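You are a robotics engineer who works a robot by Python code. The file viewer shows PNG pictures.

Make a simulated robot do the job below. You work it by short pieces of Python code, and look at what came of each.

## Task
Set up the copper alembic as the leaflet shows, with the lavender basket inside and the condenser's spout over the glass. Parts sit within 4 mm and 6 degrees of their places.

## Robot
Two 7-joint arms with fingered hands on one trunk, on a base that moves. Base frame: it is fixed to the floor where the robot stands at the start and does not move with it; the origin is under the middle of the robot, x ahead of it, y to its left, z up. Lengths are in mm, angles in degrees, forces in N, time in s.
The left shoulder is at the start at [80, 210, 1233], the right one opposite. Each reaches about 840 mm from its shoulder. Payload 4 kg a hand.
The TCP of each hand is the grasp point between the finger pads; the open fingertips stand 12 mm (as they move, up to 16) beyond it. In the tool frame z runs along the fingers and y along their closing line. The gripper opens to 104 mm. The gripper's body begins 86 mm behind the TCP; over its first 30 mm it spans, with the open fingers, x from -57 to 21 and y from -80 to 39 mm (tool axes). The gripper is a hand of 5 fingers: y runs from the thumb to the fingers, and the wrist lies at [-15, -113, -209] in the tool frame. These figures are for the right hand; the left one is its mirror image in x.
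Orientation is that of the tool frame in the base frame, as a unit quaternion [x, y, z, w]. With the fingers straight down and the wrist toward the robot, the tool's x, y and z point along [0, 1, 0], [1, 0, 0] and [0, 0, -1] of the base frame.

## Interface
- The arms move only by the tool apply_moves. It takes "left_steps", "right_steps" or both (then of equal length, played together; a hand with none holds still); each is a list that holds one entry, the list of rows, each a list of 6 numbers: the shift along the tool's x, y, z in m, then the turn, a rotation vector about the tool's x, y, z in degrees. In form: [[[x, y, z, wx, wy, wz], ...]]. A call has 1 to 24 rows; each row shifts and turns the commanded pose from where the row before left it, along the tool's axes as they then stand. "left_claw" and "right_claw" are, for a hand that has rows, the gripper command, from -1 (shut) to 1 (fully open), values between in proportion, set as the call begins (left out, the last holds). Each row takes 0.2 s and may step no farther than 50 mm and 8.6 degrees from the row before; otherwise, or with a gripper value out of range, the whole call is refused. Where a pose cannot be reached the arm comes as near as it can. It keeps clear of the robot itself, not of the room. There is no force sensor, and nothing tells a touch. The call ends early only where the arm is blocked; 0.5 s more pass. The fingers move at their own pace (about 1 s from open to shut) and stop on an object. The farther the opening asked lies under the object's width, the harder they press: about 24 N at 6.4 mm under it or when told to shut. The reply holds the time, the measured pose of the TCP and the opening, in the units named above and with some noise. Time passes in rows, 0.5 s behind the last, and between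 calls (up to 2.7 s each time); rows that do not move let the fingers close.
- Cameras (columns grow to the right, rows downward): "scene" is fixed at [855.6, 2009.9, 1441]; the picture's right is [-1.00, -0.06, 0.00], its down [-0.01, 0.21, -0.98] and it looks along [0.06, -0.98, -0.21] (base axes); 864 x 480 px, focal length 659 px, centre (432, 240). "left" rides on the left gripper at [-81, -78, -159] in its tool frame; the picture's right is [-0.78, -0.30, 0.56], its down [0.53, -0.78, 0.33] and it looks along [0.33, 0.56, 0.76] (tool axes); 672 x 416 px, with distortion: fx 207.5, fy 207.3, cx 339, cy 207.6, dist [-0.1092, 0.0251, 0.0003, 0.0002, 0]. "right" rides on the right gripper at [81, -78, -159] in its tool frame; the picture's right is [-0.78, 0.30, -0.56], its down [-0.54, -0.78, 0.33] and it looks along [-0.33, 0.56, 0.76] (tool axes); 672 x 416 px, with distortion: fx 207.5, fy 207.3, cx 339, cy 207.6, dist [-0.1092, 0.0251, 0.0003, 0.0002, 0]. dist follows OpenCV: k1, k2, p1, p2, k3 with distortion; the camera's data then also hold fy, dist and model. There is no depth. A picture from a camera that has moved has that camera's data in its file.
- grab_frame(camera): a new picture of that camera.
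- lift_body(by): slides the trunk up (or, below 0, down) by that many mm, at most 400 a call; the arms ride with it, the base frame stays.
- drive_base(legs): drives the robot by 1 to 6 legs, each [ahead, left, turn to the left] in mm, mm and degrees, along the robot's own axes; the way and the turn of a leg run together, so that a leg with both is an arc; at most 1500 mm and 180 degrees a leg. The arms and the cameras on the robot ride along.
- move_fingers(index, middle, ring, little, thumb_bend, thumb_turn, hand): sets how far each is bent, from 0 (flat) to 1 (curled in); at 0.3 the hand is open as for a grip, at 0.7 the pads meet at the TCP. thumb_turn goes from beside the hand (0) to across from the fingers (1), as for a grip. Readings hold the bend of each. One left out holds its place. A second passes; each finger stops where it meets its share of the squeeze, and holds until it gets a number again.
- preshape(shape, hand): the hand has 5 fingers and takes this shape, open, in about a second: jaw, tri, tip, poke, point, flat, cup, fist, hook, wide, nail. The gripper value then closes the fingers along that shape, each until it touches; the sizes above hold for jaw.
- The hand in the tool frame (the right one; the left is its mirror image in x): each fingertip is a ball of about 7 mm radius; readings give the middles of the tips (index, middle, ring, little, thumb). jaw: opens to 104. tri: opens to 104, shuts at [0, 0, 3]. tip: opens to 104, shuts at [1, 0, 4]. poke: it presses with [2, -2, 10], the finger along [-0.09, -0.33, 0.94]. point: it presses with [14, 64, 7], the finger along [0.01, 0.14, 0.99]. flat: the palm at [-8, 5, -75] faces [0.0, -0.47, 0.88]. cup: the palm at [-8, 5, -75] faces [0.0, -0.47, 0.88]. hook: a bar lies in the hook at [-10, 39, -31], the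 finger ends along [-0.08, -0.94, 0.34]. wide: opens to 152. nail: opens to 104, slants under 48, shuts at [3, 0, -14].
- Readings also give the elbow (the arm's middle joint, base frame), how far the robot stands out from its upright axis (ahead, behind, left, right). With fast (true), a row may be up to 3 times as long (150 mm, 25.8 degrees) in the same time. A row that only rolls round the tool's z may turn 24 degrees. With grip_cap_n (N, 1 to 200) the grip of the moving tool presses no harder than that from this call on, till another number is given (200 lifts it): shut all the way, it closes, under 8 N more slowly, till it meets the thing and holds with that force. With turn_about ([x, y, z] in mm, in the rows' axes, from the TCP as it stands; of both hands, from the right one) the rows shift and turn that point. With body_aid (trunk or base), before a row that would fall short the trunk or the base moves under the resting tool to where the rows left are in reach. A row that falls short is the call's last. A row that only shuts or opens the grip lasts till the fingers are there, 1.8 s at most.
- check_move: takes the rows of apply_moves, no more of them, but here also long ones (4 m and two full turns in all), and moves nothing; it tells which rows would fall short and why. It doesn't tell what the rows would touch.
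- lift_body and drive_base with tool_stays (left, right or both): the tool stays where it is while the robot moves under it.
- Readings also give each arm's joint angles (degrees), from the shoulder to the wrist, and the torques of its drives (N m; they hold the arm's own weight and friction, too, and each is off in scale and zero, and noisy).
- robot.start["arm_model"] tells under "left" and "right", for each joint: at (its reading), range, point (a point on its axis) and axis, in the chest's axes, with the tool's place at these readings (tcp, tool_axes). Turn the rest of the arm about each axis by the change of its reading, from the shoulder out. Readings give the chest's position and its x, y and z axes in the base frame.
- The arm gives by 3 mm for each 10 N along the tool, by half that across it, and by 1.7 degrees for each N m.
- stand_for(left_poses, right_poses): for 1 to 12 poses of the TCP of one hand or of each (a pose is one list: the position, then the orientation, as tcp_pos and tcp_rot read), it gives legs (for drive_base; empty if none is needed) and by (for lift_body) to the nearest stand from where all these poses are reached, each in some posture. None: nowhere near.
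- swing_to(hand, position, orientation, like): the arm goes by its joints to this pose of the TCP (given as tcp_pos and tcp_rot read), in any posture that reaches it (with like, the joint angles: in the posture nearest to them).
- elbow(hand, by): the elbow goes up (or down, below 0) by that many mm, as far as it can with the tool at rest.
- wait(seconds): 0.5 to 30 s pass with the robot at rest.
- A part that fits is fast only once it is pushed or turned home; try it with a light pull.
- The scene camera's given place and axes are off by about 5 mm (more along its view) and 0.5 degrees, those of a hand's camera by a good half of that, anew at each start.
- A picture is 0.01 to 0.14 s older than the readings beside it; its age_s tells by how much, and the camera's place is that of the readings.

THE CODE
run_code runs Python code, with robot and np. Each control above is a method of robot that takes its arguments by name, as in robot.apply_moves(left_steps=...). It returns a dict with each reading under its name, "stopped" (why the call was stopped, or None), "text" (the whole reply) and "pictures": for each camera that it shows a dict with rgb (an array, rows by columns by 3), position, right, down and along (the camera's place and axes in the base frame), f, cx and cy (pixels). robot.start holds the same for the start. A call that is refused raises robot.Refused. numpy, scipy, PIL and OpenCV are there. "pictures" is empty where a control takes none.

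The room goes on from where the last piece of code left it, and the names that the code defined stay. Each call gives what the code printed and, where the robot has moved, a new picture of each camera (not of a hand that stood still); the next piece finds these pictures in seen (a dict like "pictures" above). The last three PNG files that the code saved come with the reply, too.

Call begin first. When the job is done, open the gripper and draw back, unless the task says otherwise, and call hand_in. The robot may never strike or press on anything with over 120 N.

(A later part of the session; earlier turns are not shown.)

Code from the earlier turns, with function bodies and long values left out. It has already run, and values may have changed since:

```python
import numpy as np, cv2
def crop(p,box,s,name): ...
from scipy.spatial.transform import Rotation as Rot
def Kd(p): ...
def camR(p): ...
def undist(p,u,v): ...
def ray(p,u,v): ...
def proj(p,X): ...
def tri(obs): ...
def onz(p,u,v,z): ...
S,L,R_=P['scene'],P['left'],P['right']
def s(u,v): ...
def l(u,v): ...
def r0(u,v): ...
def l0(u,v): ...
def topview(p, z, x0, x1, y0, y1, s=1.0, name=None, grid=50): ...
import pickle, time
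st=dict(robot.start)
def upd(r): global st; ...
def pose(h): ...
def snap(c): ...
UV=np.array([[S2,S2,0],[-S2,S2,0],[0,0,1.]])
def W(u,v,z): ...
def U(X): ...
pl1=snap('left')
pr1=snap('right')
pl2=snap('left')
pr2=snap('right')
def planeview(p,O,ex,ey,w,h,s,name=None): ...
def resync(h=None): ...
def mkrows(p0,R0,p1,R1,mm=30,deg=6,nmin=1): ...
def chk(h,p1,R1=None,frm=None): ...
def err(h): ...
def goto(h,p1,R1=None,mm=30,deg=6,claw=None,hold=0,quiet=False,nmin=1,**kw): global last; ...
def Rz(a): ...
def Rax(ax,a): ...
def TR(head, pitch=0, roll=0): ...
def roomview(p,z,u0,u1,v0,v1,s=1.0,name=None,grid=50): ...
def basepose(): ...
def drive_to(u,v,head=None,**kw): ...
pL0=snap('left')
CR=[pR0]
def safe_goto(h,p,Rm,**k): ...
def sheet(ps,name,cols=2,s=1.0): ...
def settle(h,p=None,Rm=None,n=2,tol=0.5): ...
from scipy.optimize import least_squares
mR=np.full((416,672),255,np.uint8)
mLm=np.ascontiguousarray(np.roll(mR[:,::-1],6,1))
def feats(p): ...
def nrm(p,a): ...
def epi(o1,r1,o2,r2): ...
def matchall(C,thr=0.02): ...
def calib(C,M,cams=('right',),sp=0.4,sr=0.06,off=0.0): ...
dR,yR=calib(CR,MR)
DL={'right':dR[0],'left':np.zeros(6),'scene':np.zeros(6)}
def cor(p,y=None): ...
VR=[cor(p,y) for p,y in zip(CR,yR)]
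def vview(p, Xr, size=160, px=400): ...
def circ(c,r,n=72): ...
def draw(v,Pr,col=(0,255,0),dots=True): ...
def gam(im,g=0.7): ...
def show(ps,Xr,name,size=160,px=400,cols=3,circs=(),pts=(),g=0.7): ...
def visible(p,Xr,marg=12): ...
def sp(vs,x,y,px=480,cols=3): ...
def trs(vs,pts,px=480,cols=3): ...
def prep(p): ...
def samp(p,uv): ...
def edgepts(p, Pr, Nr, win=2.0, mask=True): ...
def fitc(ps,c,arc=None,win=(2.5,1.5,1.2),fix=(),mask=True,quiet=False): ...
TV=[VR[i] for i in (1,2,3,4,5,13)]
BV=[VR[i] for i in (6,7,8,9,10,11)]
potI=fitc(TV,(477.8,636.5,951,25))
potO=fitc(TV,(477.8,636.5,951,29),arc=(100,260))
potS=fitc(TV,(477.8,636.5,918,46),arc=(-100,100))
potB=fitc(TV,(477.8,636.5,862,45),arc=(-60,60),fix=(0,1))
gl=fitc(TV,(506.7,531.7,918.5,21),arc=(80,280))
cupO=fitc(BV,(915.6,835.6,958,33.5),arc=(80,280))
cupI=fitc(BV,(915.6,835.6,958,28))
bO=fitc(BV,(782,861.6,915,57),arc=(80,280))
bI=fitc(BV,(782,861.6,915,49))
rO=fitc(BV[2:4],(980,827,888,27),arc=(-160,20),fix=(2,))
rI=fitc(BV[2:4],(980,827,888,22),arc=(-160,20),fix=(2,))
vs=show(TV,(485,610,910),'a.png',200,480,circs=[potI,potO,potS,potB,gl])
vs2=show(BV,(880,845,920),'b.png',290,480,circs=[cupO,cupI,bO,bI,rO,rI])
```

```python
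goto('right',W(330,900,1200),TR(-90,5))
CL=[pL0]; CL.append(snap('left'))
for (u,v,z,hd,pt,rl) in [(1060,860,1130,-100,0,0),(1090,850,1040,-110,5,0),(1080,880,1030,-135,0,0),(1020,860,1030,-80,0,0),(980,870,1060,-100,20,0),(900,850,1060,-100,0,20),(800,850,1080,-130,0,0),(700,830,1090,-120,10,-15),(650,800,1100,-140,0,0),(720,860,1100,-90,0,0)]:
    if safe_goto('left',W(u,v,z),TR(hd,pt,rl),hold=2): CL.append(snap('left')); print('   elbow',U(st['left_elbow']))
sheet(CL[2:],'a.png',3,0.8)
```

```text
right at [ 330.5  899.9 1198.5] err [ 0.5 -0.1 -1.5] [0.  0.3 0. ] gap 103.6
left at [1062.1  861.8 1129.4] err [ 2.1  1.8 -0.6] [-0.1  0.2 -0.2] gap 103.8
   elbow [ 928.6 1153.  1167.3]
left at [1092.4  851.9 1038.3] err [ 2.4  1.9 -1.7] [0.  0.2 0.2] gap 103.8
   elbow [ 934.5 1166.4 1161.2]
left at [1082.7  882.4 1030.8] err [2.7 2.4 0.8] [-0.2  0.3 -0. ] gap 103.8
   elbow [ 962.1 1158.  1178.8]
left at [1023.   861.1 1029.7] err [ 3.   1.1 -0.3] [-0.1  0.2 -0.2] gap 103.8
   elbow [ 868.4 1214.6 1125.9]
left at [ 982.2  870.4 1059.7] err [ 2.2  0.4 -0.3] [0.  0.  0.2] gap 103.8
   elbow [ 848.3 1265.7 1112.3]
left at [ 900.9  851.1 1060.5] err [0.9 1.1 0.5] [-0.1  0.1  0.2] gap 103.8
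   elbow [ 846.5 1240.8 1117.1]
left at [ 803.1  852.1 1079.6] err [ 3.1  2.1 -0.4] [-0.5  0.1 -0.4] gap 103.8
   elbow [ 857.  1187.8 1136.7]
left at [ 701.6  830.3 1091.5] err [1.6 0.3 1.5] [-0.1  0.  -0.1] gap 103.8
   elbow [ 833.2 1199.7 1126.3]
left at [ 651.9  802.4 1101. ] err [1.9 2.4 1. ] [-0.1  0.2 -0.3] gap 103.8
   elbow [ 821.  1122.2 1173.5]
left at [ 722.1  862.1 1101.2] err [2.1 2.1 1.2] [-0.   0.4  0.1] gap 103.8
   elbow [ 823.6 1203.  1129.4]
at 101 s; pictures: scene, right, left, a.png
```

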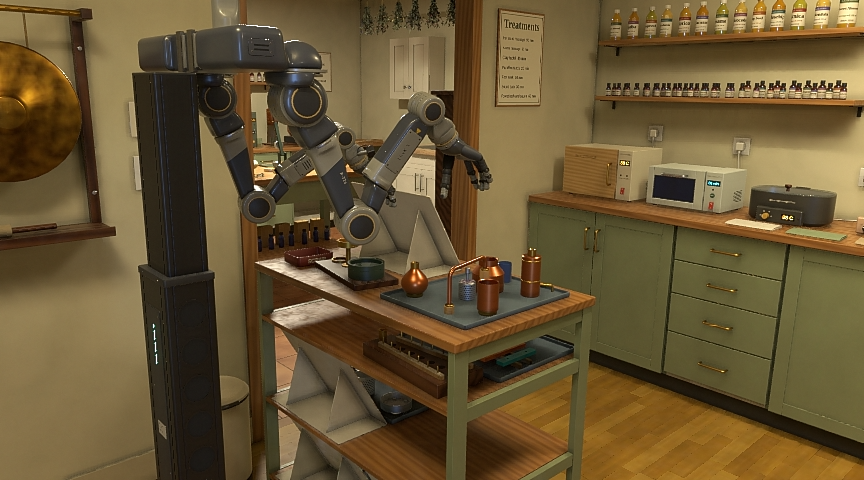

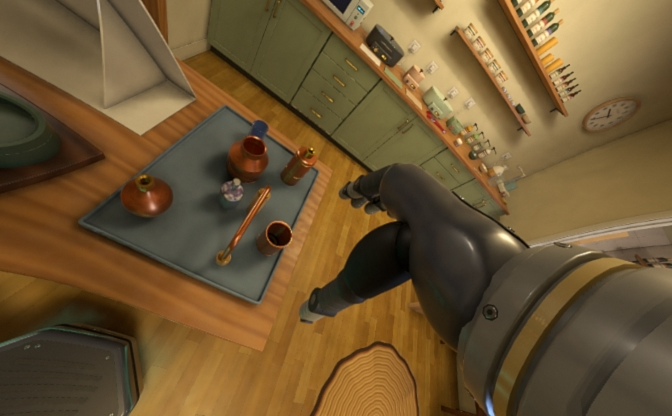

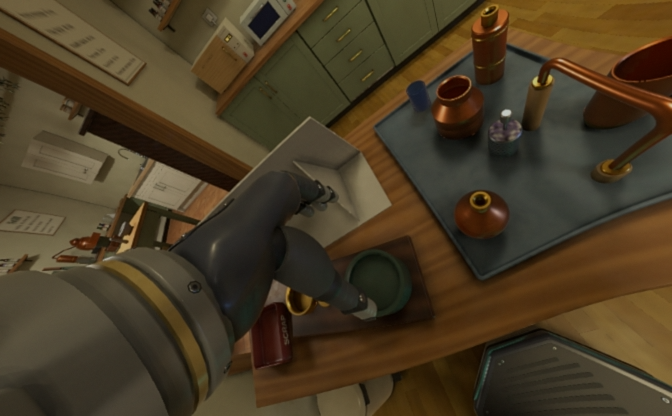

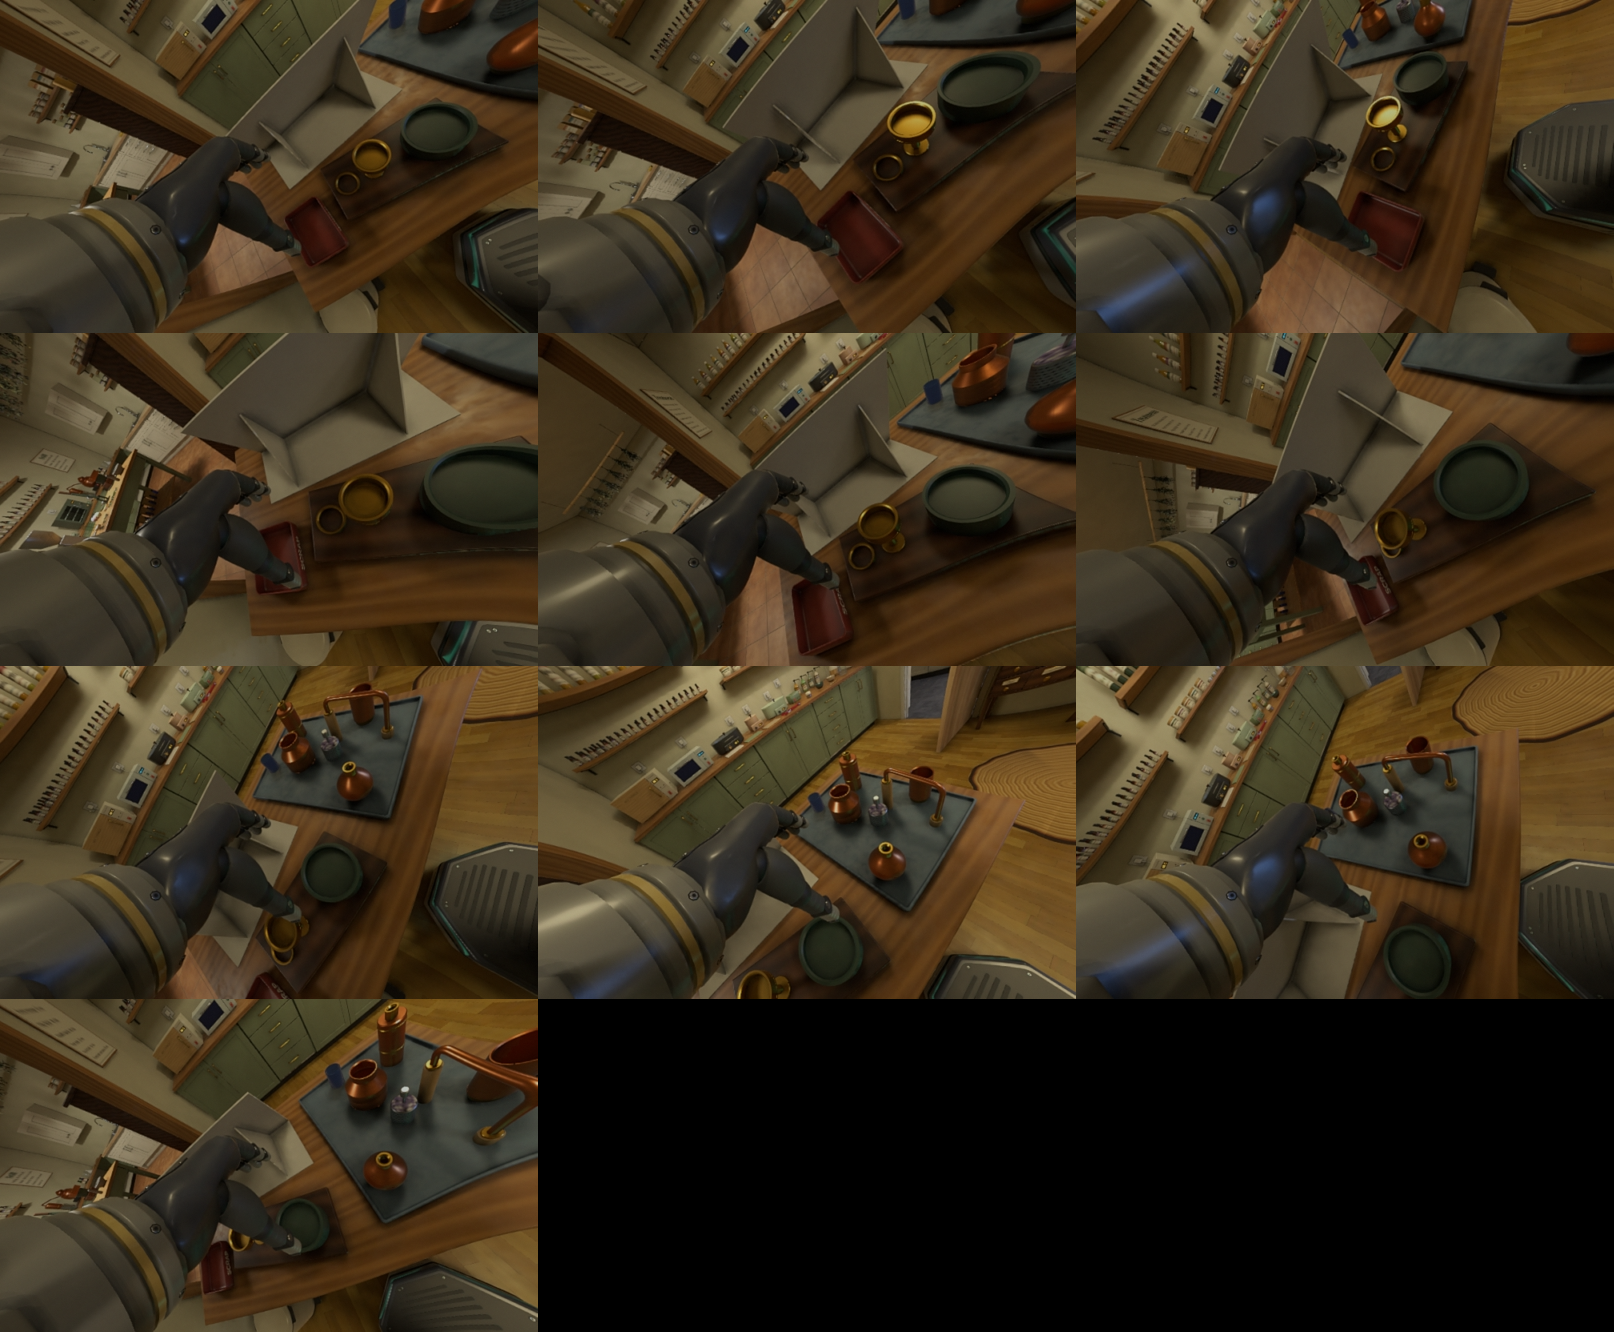

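```python
t0=time.time(); CA=CR+CL; MA=matchall(CA); print(len(MA),time.time()-t0)
def calib(C,M,cams=('right','left'),sp_=0.4,sr=0.06,nmax=40,kappa=False):
    rng=np.random.default_rng(0); N=len(C); R0=np.array([camR(p) for p in C]); O0=np.array([p['position'] for p in C]); nc=len(cams); ci=np.array([cams.index(p['cam']) for p in C])
    I=[];J=[];A_=[];B_=[]
    for i,j,A,B,t in M:
        k=rng.permutation(len(A))[:nmax]; I+=[i]*len(k);J+=[j]*len(k);A_.append(nrm(C[i],A[k]));B_.append(nrm(C[j],B[k]))
    I=np.array(I);J=np.array(J);A_=np.vstack(A_);B_=np.vstack(B_)
    def f(x,only=False):
        d=x[:6*nc].reshape(nc,6); y=x[6*nc:].reshape(N,6)
        O=O0+np.einsum('nij,nj->ni',R0,d[ci,:3])+y[:,:3]
        Rr=R0@Rot.from_rotvec(np.radians(d[ci,3:]+y[:,3:])).as_matrix()
        e=epi(O[I],np.einsum('nij,nj->ni',Rr[I],A_),O[J],np.einsum('nij,nj->ni',Rr[J],B_))*207
        if only: return e
        e=e/0.3; e=np.sign(e)*np.sqrt(2*np.log1p(e*e/2))*0.6
        return np.concatenate([e,(y[:,:3]/sp_).ravel(),(y[:,3:]/sr).ravel(),(d[:,:3]/4).ravel(),(d[:,3:]/0.5).ravel()])
    x0=np.zeros(6*nc+6*N); print('n',len(I),'before',np.median(np.abs(f(x0,True))))
    s=least_squares(f,x0,max_nfev=25); cov=np.linalg.inv(s.jac.T@s.jac)
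    print('after',np.median(np.abs(f(s.x,True))),'cost',s.cost); print('delta',np.round(s.x[:6*nc],2).tolist(),'sd',np.round(np.sqrt(np.diag(cov))[:6*nc],2).tolist())
    print('pose res rms',np.round(s.x[6*nc:].reshape(N,6).std(0),2).tolist())
    return s.x[:6*nc].reshape(nc,6),s.x[6*nc:].reshape(N,6)
dA,yA=calib(CA,MA); print(time.time()-t0)
DL['right'],DL['left']=dA
VA=[cor(p,y) for p,y in zip(CA,yA)]; VR=VA[:len(CR)]; VL=VA[len(CR):]
RV=VL[2:8]
vs=show(RV,(950,830,915),'a.png',170,480,circs=[cupI,(981,825,885,24)],g=0.6)
```

```text
586 61.8183753490448
n 15388 before 0.4668162959880414
after 0.16712589701807484 cost 3695.1133079084634
delta [1.71, 3.95, 6.38, -0.21, 0.11, 0.2, -0.92, -0.42, -2.56, 0.08, 0.14, 0.14] sd [0.43, 0.34, 0.45, 0.04, 0.03, 0.03, 0.43, 0.36, 0.47, 0.03, 0.04, 0.03]
pose res rms [0.44, 0.44, 0.34, 0.05, 0.04, 0.04]
81.23922896385193
at 101 s; pictures: a.png
```

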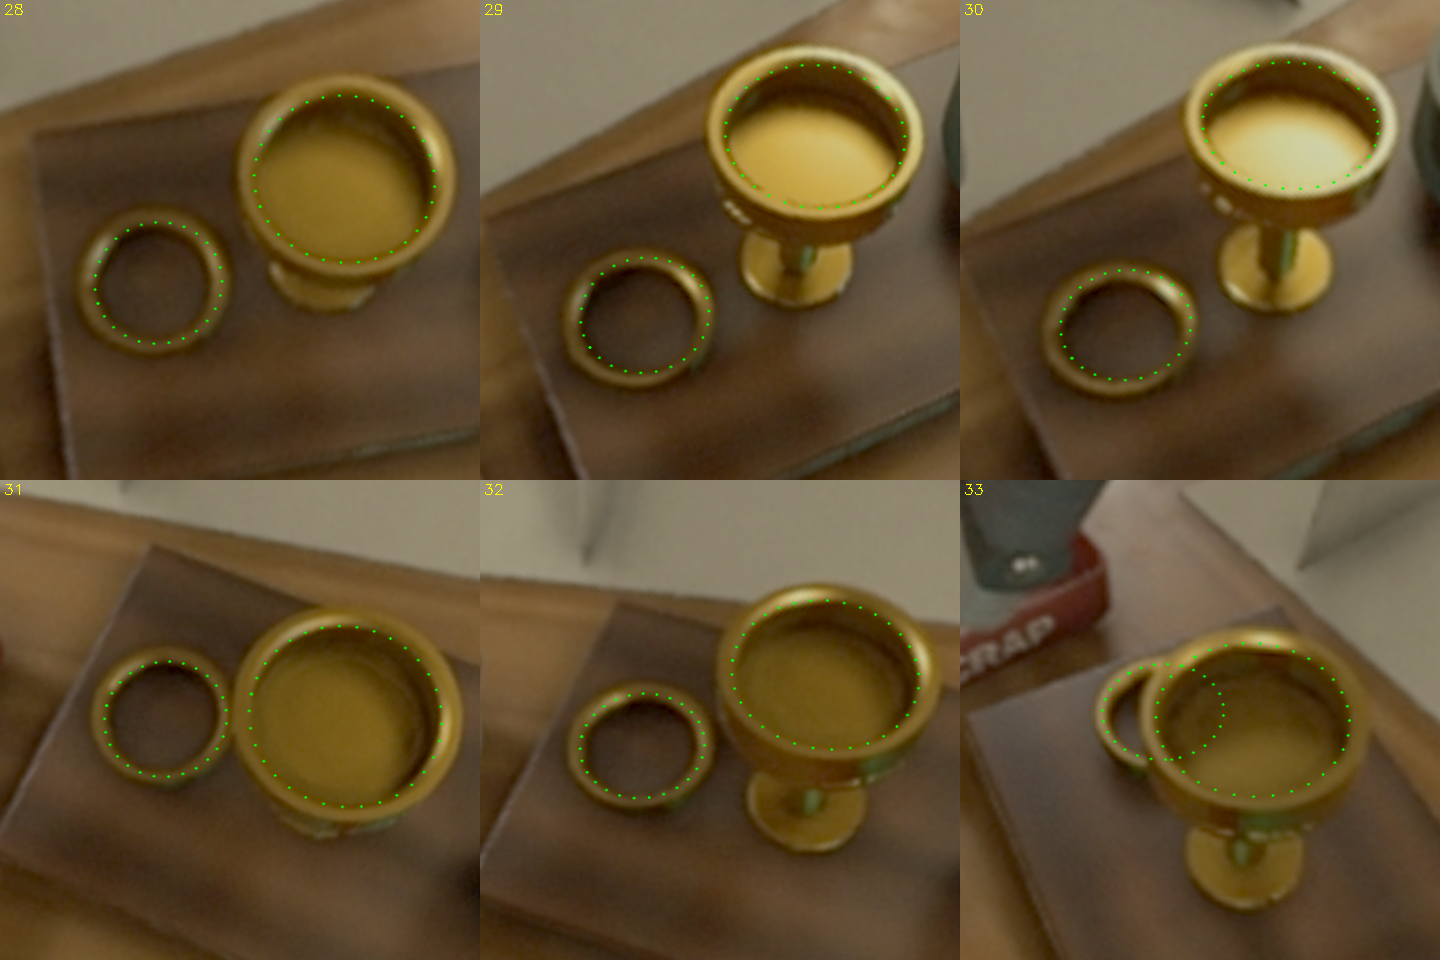

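```python
print('ring',trs(vs,[(155,280),(639,319),(1121,329),(163,715),(641,746)]))
rO=fitc(RV[:5],(982,824.5,884,28.5)); rI=fitc(RV[:5],(982,824.5,884,22.5))
cupO=fitc(RV,(916,835.6,958,35),arc=(80,280)); cupI=fitc(RV,(916,835.6,957,29)); 
allB=[p for p in VA if visible(p,(783,861,915),30)]
bO=fitc(allB,(783,861,916,57),arc=(80,280)); bI=fitc(allB,(783,861,915,49))
print('board corners',trs(vs,[(30,134),(487,219),(152,544),(620,603)]))
for nm,X in dict(head=(575,845,910),col=(325,797,900),cond=(362,575,930)).items():
    print(nm,[p['id'] for p in VA if visible(p,X,25)])
ID={p['id']:p for p in VA}
vs=show([ID[i] for i in (14,17,24,25,35,37)],(575,845,910),'a.png',130,480)
vs2=show([ID[i] for i in (15,16,17,25,35,36)],(325,797,900),'b.png',130,480)
vs3=show([ID[i] for i in (15,16,18,26,36,37)],(362,575,930),'c.png',180,480)
```

```text
ring (array([982.4, 822.7, 879.1]), [0.8, 0.7, 0.5, 0.8, 0.2])
  fit [982.5 822.5 881.2  28.2] n 426 med 0.21
  fit [982.8 822.8 879.1  22.9] n 443 med 0.26
  fit [915.8 835.1 959.5  34.2] n 265 med 0.21
  fit [916.1 835.6 956.2  29.3] n 424 med 0.31
  fit [783.1 860.4 917.   57.1] n 816 med 0.19
  fit [783.1 860.5 913.6  48.9] n 1633 med 0.17
board corners (array([1008.1,  742.8,  870.4]), [0.7, 1.1, 0.9, 0.6])
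head [13, 14, 15, 17, 19, 22, 23, 24, 25, 26, 12, 27, 34, 35, 36, 37]
col [13, 14, 15, 17, 18, 20, 25, 26, 34, 35, 36, 37]
cond [14, 15, 16, 18, 24, 26, 12, 27, 34, 35, 36, 37]
at 101 s; pictures: a.png, b.png, c.png
```

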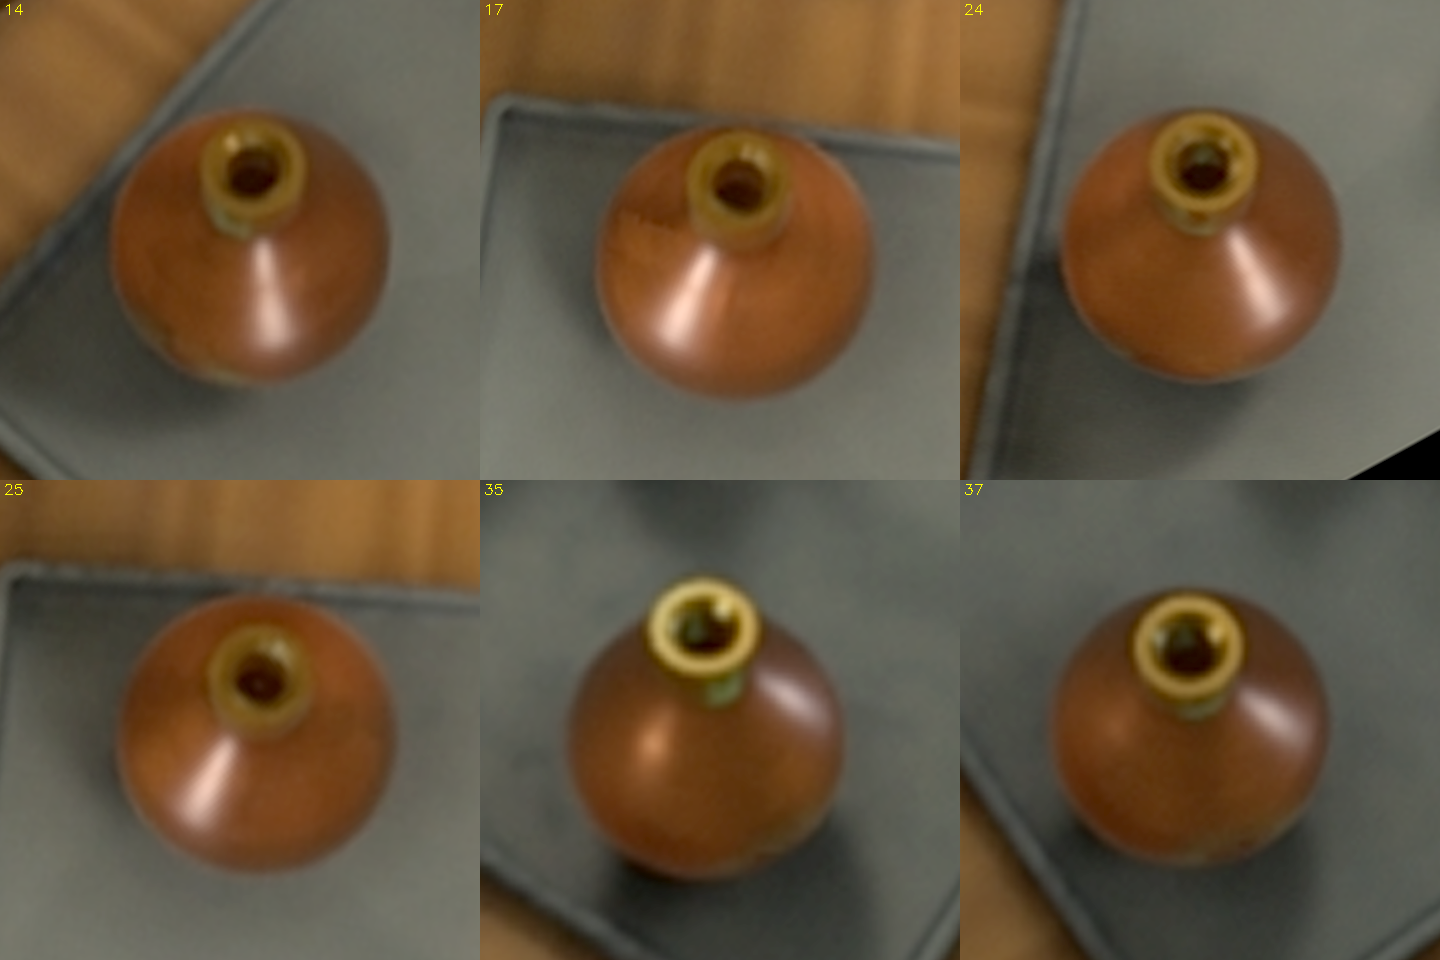

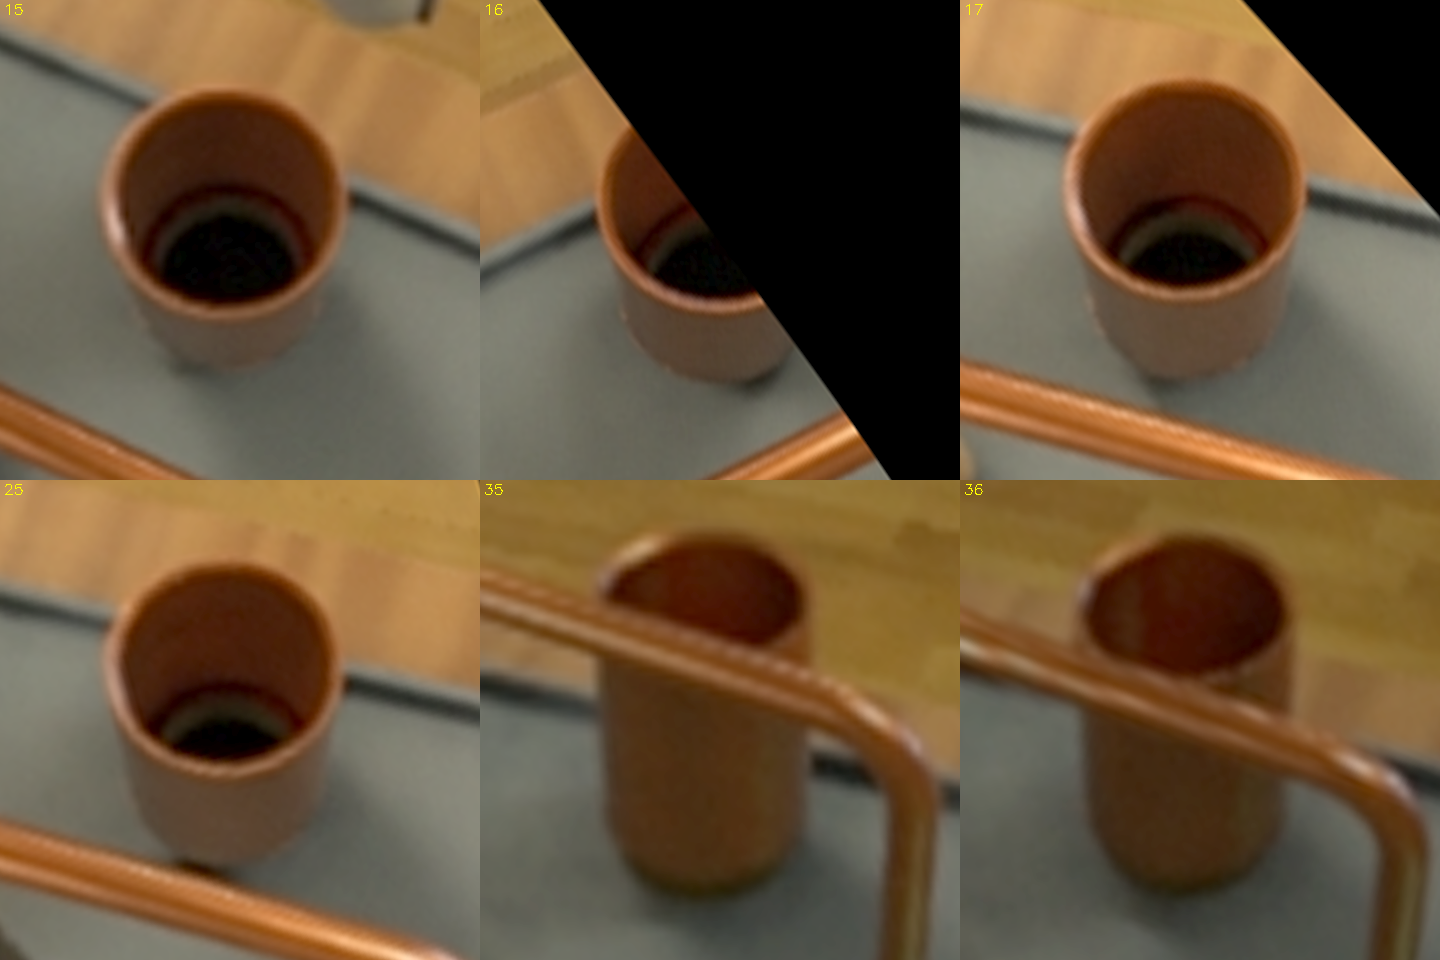

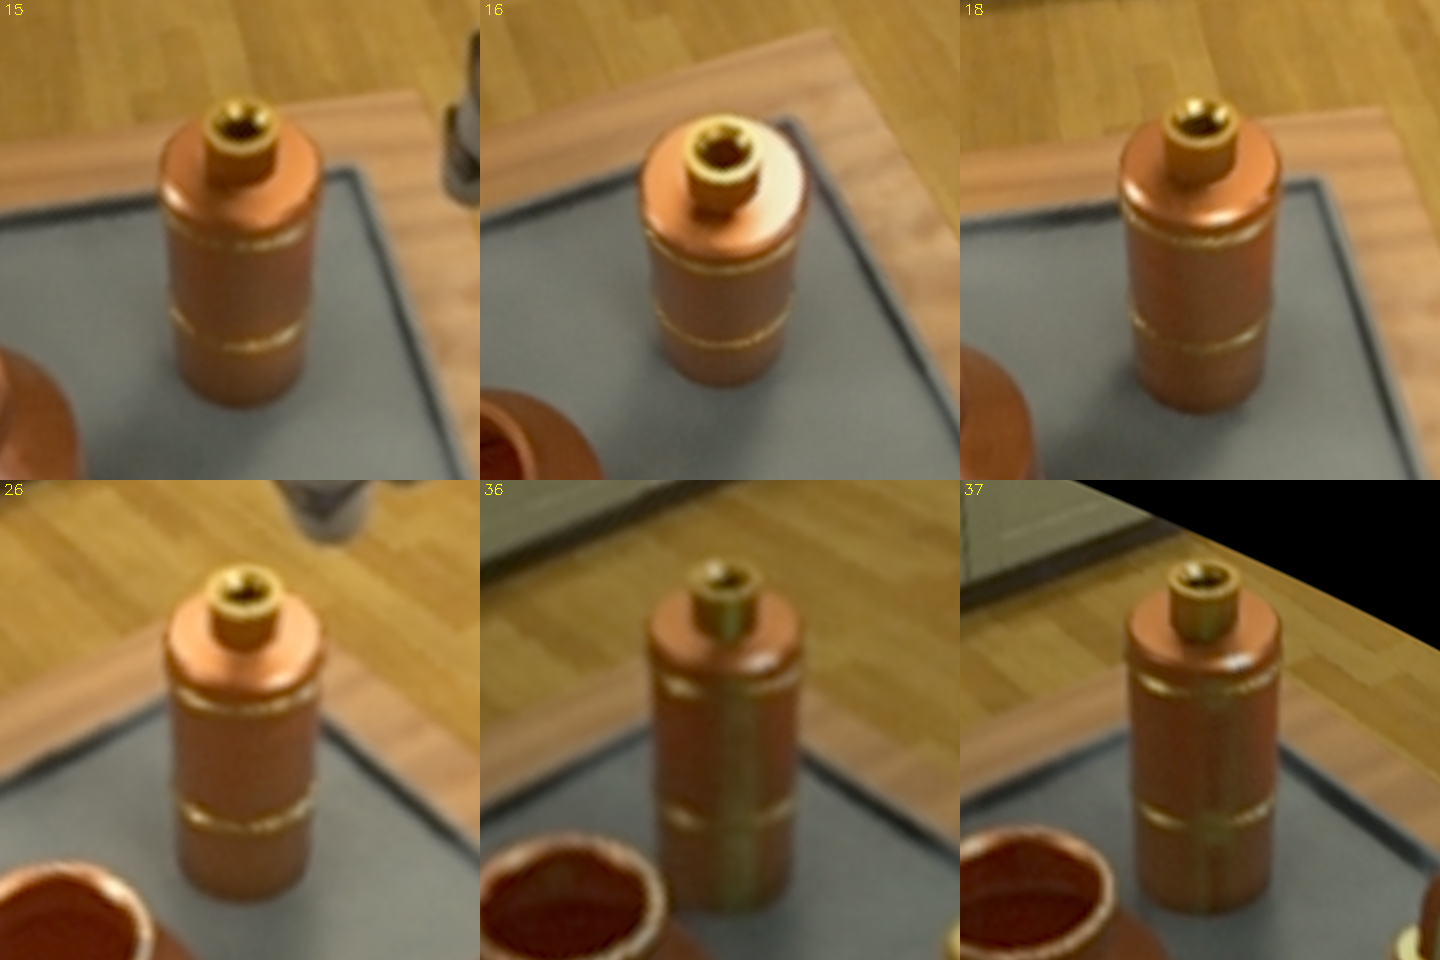

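```python
print('head top',trs(vs,[(254,167),(739,181),(1204,163),(261,677),(704,628),(1189,647)]))
print('head body',trs(vs,[(250,245),(736,262),(1201,244),(257,735),(706,742),(1190,728)]))
print('col top',trs(vs2,[(225,203),(1186,189),(223,668),(706,592),(1186,612)]))
print('cond top',trs(vs3,[(241,124),(723,150),(1201,121),(245,592),(724,579),(1204,579)]))
def visl(X,m=25): return [p for p in VA if visible(p,X,m)]
hT=fitc(visl((577,845,950)),(577,845,951,12.5),arc=(80,280))
cT=fitc([ID[i] for i in (14,15,17,18,25,26)],(328,795,952,28.5),arc=(80,280)); cI=fitc([ID[i] for i in (14,15,17,18,25,26)],(328,795,952,25))
kT=fitc(visl((361,574,995)),(361,574,995,12.5),arc=(80,280)); kS=fitc(visl((361,574,995)),(361,574,968,27.5),arc=(50,110));kB=fitc(visl((361,574,995)),(*kT[:2],858,27),arc=(-80,80),fix=(0,1))
gl=fitc(visl((507,530,915)),(507.5,530,915,22),arc=(80,280)); glB=fitc([ID[i] for i in (16,26,12,27,37,34)],(*gl[:2],857,21),arc=(-70,70),fix=(0,1))
vs=show([ID[i] for i in (14,15,17,26,35,37)],(455,745,910),'a.png',120,480)
vs2=show([ID[i] for i in (16,26,12,27,37,34)],(507,530,885),'b.png',120,480,circs=[gl,glB])
pl1['cam']='left';pr1['cam']='right';L['cam']='left';R_['cam']='right';S['cam']='scene'
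vs3=show([L,R_,pl1,pr1,pr2,pl2],(350,555,920),'c.png',200,480,circs=[kT,kB,gl])
```

```text
head top (array([574.8, 840.1, 953.4]), [0.3, 0.3, 0.2, 0.3, 0.2, 0.1])
head body (array([575.3, 840.3, 892. ]), [0.6, 0.1, 0.0, 0.2, 0.3, 0.4])
col top (array([329.1, 794.6, 943.5]), [0.5, 0.3, 0.9, 1.1, 1.2])
cond top (array([362.1, 577.8, 992.5]), [0.9, 0.7, 0.1, 0.2, 0.3, 0.2])
  fit [577.3 844.3 952.5   9.7] n 424 med 0.53
  fit [326.4 794.2 941.7  26.2] n 257 med 0.26
  fit [327.4 794.6 943.3  26.3] n 480 med 0.25
  fit [362.3 577.9 993.4  12.6] n 325 med 0.17
  fit [368.4 574.  974.2  33.2] n 478 med 0.25
  fit [362.3 577.9 857.6  27.7] n 492 med 0.17
  fit [507.5 529.2 914.7  21.6] n 673 med 0.17
  fit [507.5 529.2 859.4  22.9] n 227 med 0.19
at 101 s; pictures: a.png, b.png, c.png
```

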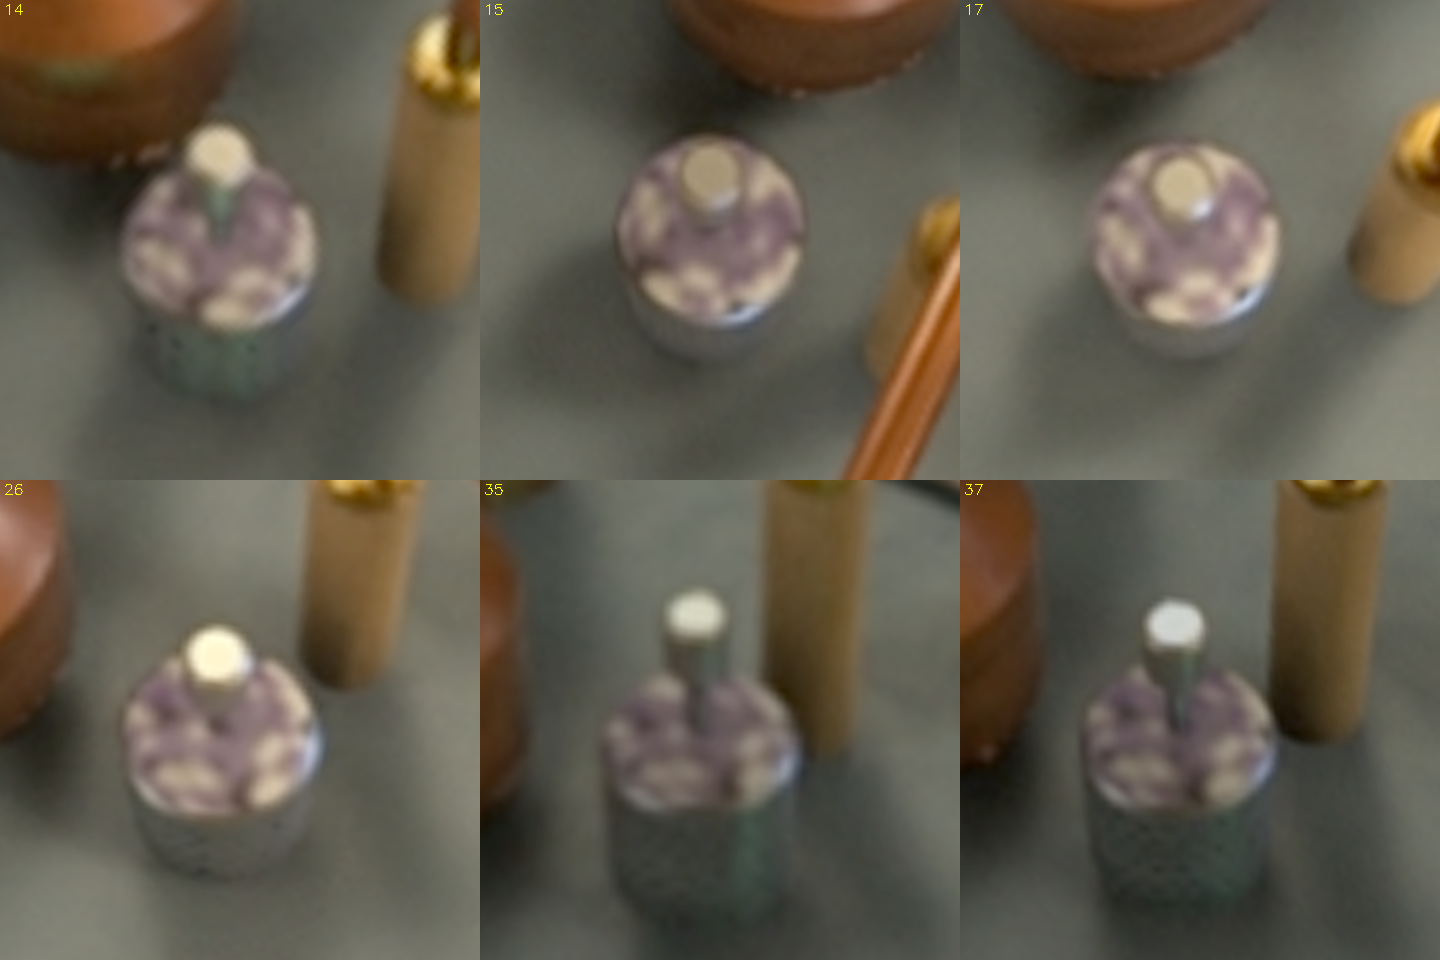

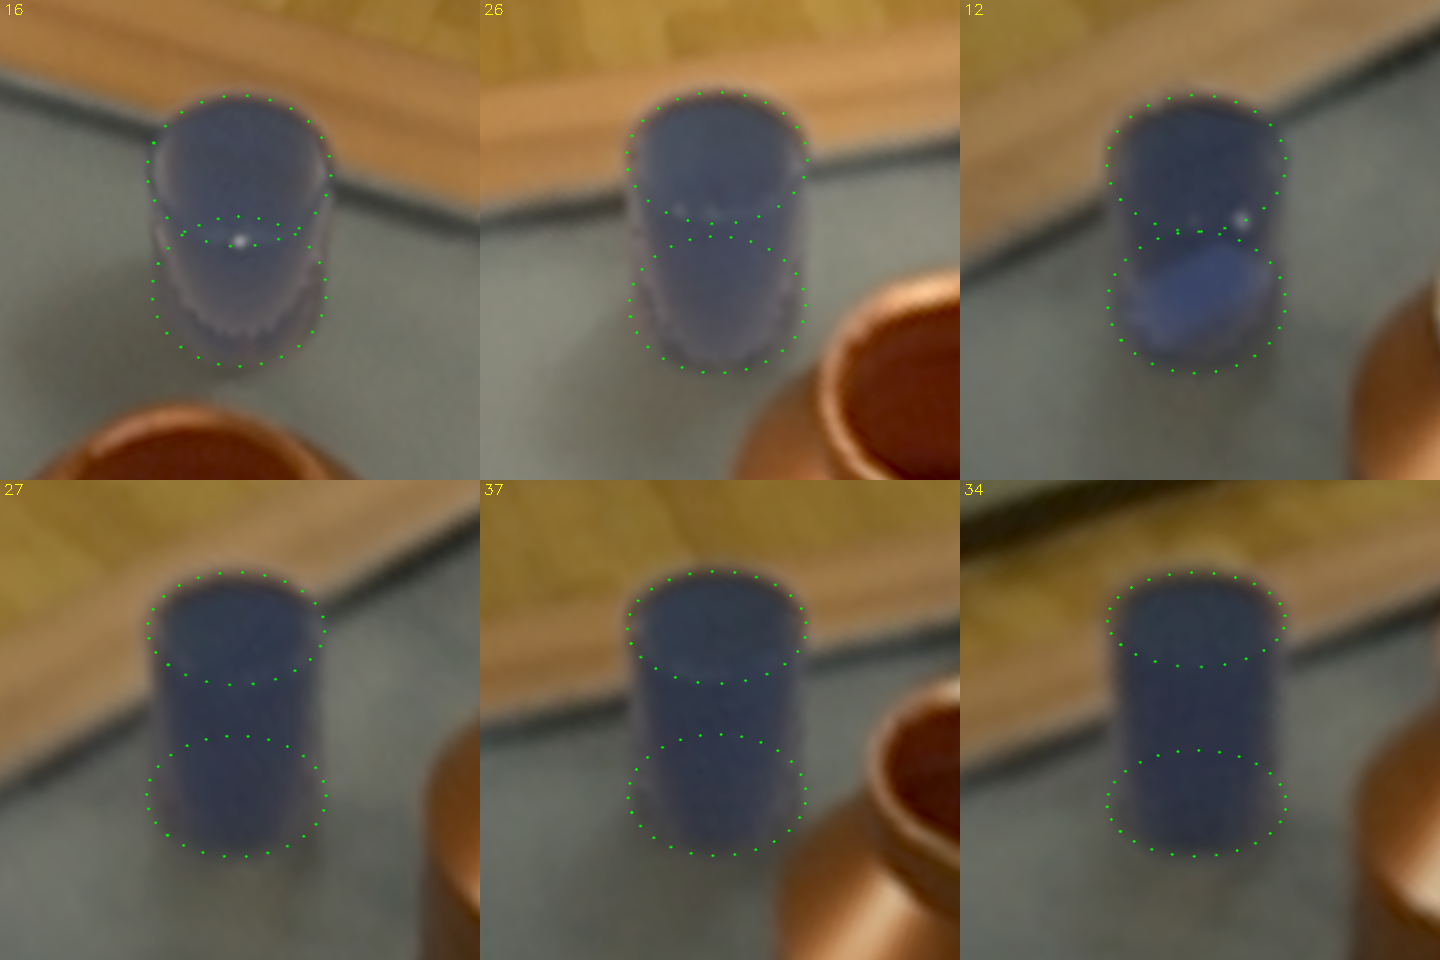

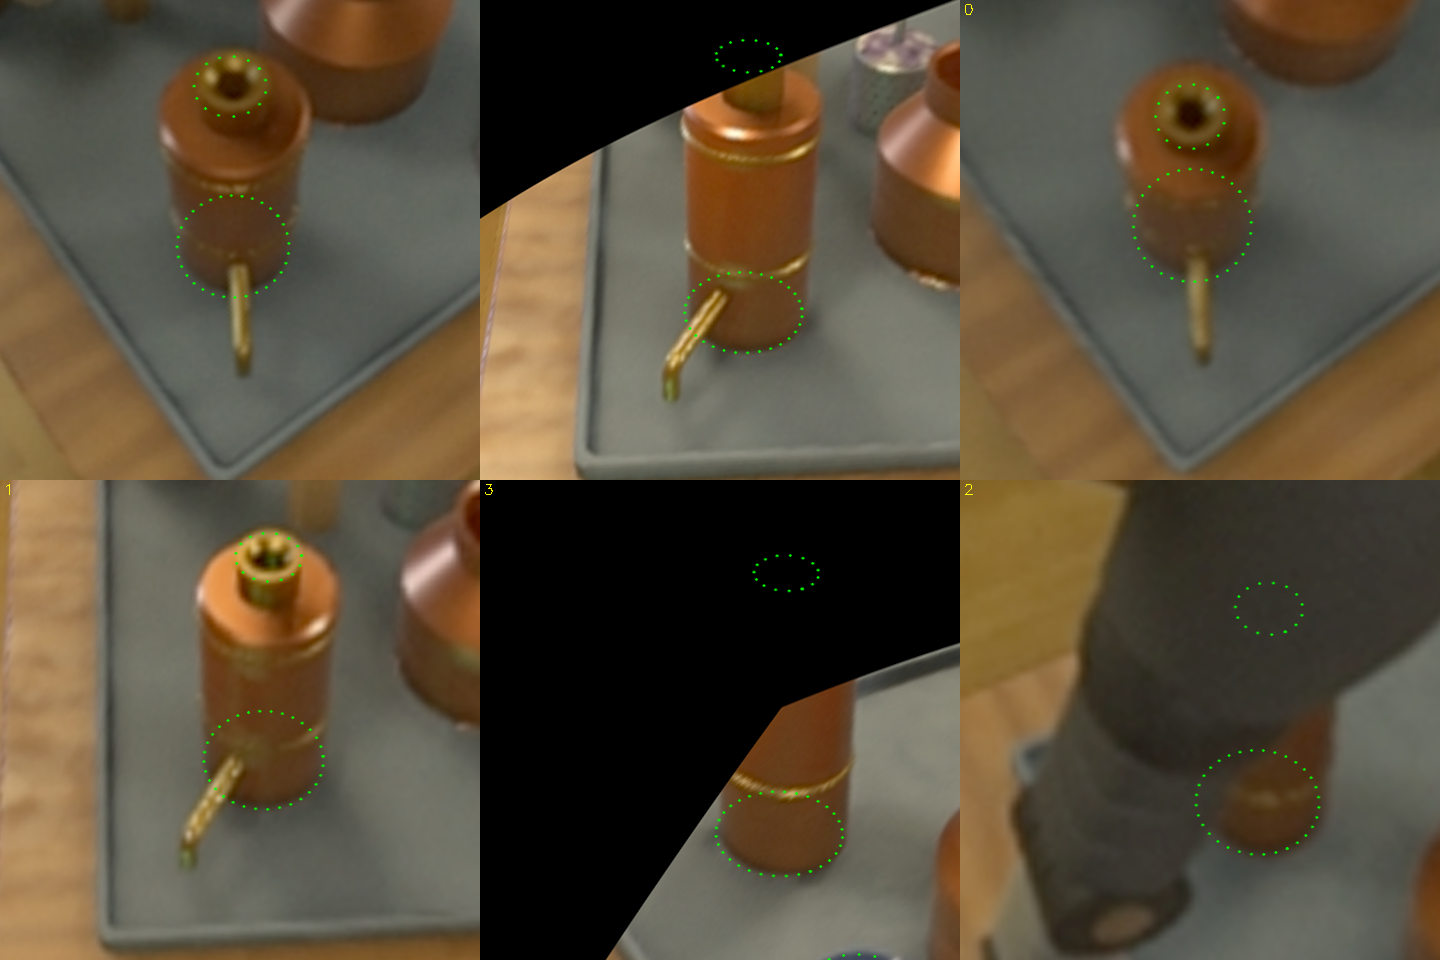

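```python
print('basket knob',trs(vs,[(219,154),(709,177),(1183,187),(217,656),(696,614),(1175,623)]))
print('basket top',trs(vs,[(220,243),(711,229),(1186,235),(222,733),(701,742),(1179,735)]))
print('spout tip',trs(vs3,[(243,372),(671,397),(1204,360),(188,863)]))
print('spout root',trs(vs3,[(238,266),(722,292),(1197,255),(237,763)]))
roomview(ID[22],852,150,1250,400,1250,1.1,'a.png',100);roomview(ID[35],852,150,1250,400,1250,1.1,'b.png',100)
goto('left',W(800,900,1150),TR(-90,0)); settle('left')
r=upd(robot.preshape(shape='tri',hand='left')); print(r['left_fingertips'],r['left_finger_gap'],r['left_bend'])
def claw(h,c,n=1,**kw):
    r=upd(robot.apply_moves(**{h+'_steps':[[[0.]*6]*n],h+'_claw':float(c)},**kw)); print('claw',c,'gap',r[h+'_finger_gap'],r[h+'_fingertips']); return r
for c in (0.3,-0.15,-0.7): claw('left',c)
```

```text
basket knob (array([459.1, 741.8, 946.8]), [0.1, 0.8, 0.3, 0.1, 0.5, 0.7])
basket top (array([458.9, 742. , 903.9]), [0.6, 0.2, 0.6, 0.4, 0.4, 0.4])
spout tip (array([327.2, 521.3, 862.2]), [0.4, 0.4, 0.9, 1.6])
spout root (array([350.2, 556.7, 887.9]), [0.2, 1.3, 0.7, 1.8])
left at [ 801.4  902.3 1151.1] err [1.4 2.3 1.1] [-0.1  0.3 -0. ] gap 103.8
left settled [ 801.4  900.4 1151.1] [1.4 0.4 1.1] [ 0.1 -0.2  0.1]
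[[-7.5, 57.8, 2.7], [9.3, 59.5, 4.0], [24.8, -7.2, -53.1], [35.3, -8.6, -56.8], [0.3, -58.8, 1.9]] 102.0 [0.31, 0.3, 0.94, 0.93, 0.3, 0.97]
claw 0.3 gap 65.8 [[-9.7, 39.6, 3.7], [9.3, 39.7, 3.3], [25.2, -7.3, -55.3], [35.8, -8.3, -62.9], [0.4, -40.1, 3.5]]
claw -0.15 gap 43.1 [[-8.7, 28.8, 3.8], [9.4, 29.8, 3.9], [25.2, -7.3, -55.3], [36.4, -8.2, -62.5], [-0.1, -30.0, 3.0]]
claw -0.7 gap 13.2 [[-7.9, 12.6, 2.7], [8.5, 12.6, 2.6], [25.5, -7.0, -55.8], [35.1, -7.7, -62.7], [-0.9, -10.2, 3.0]]
at 109 s; pictures: scene, left, a.png, b.png
```

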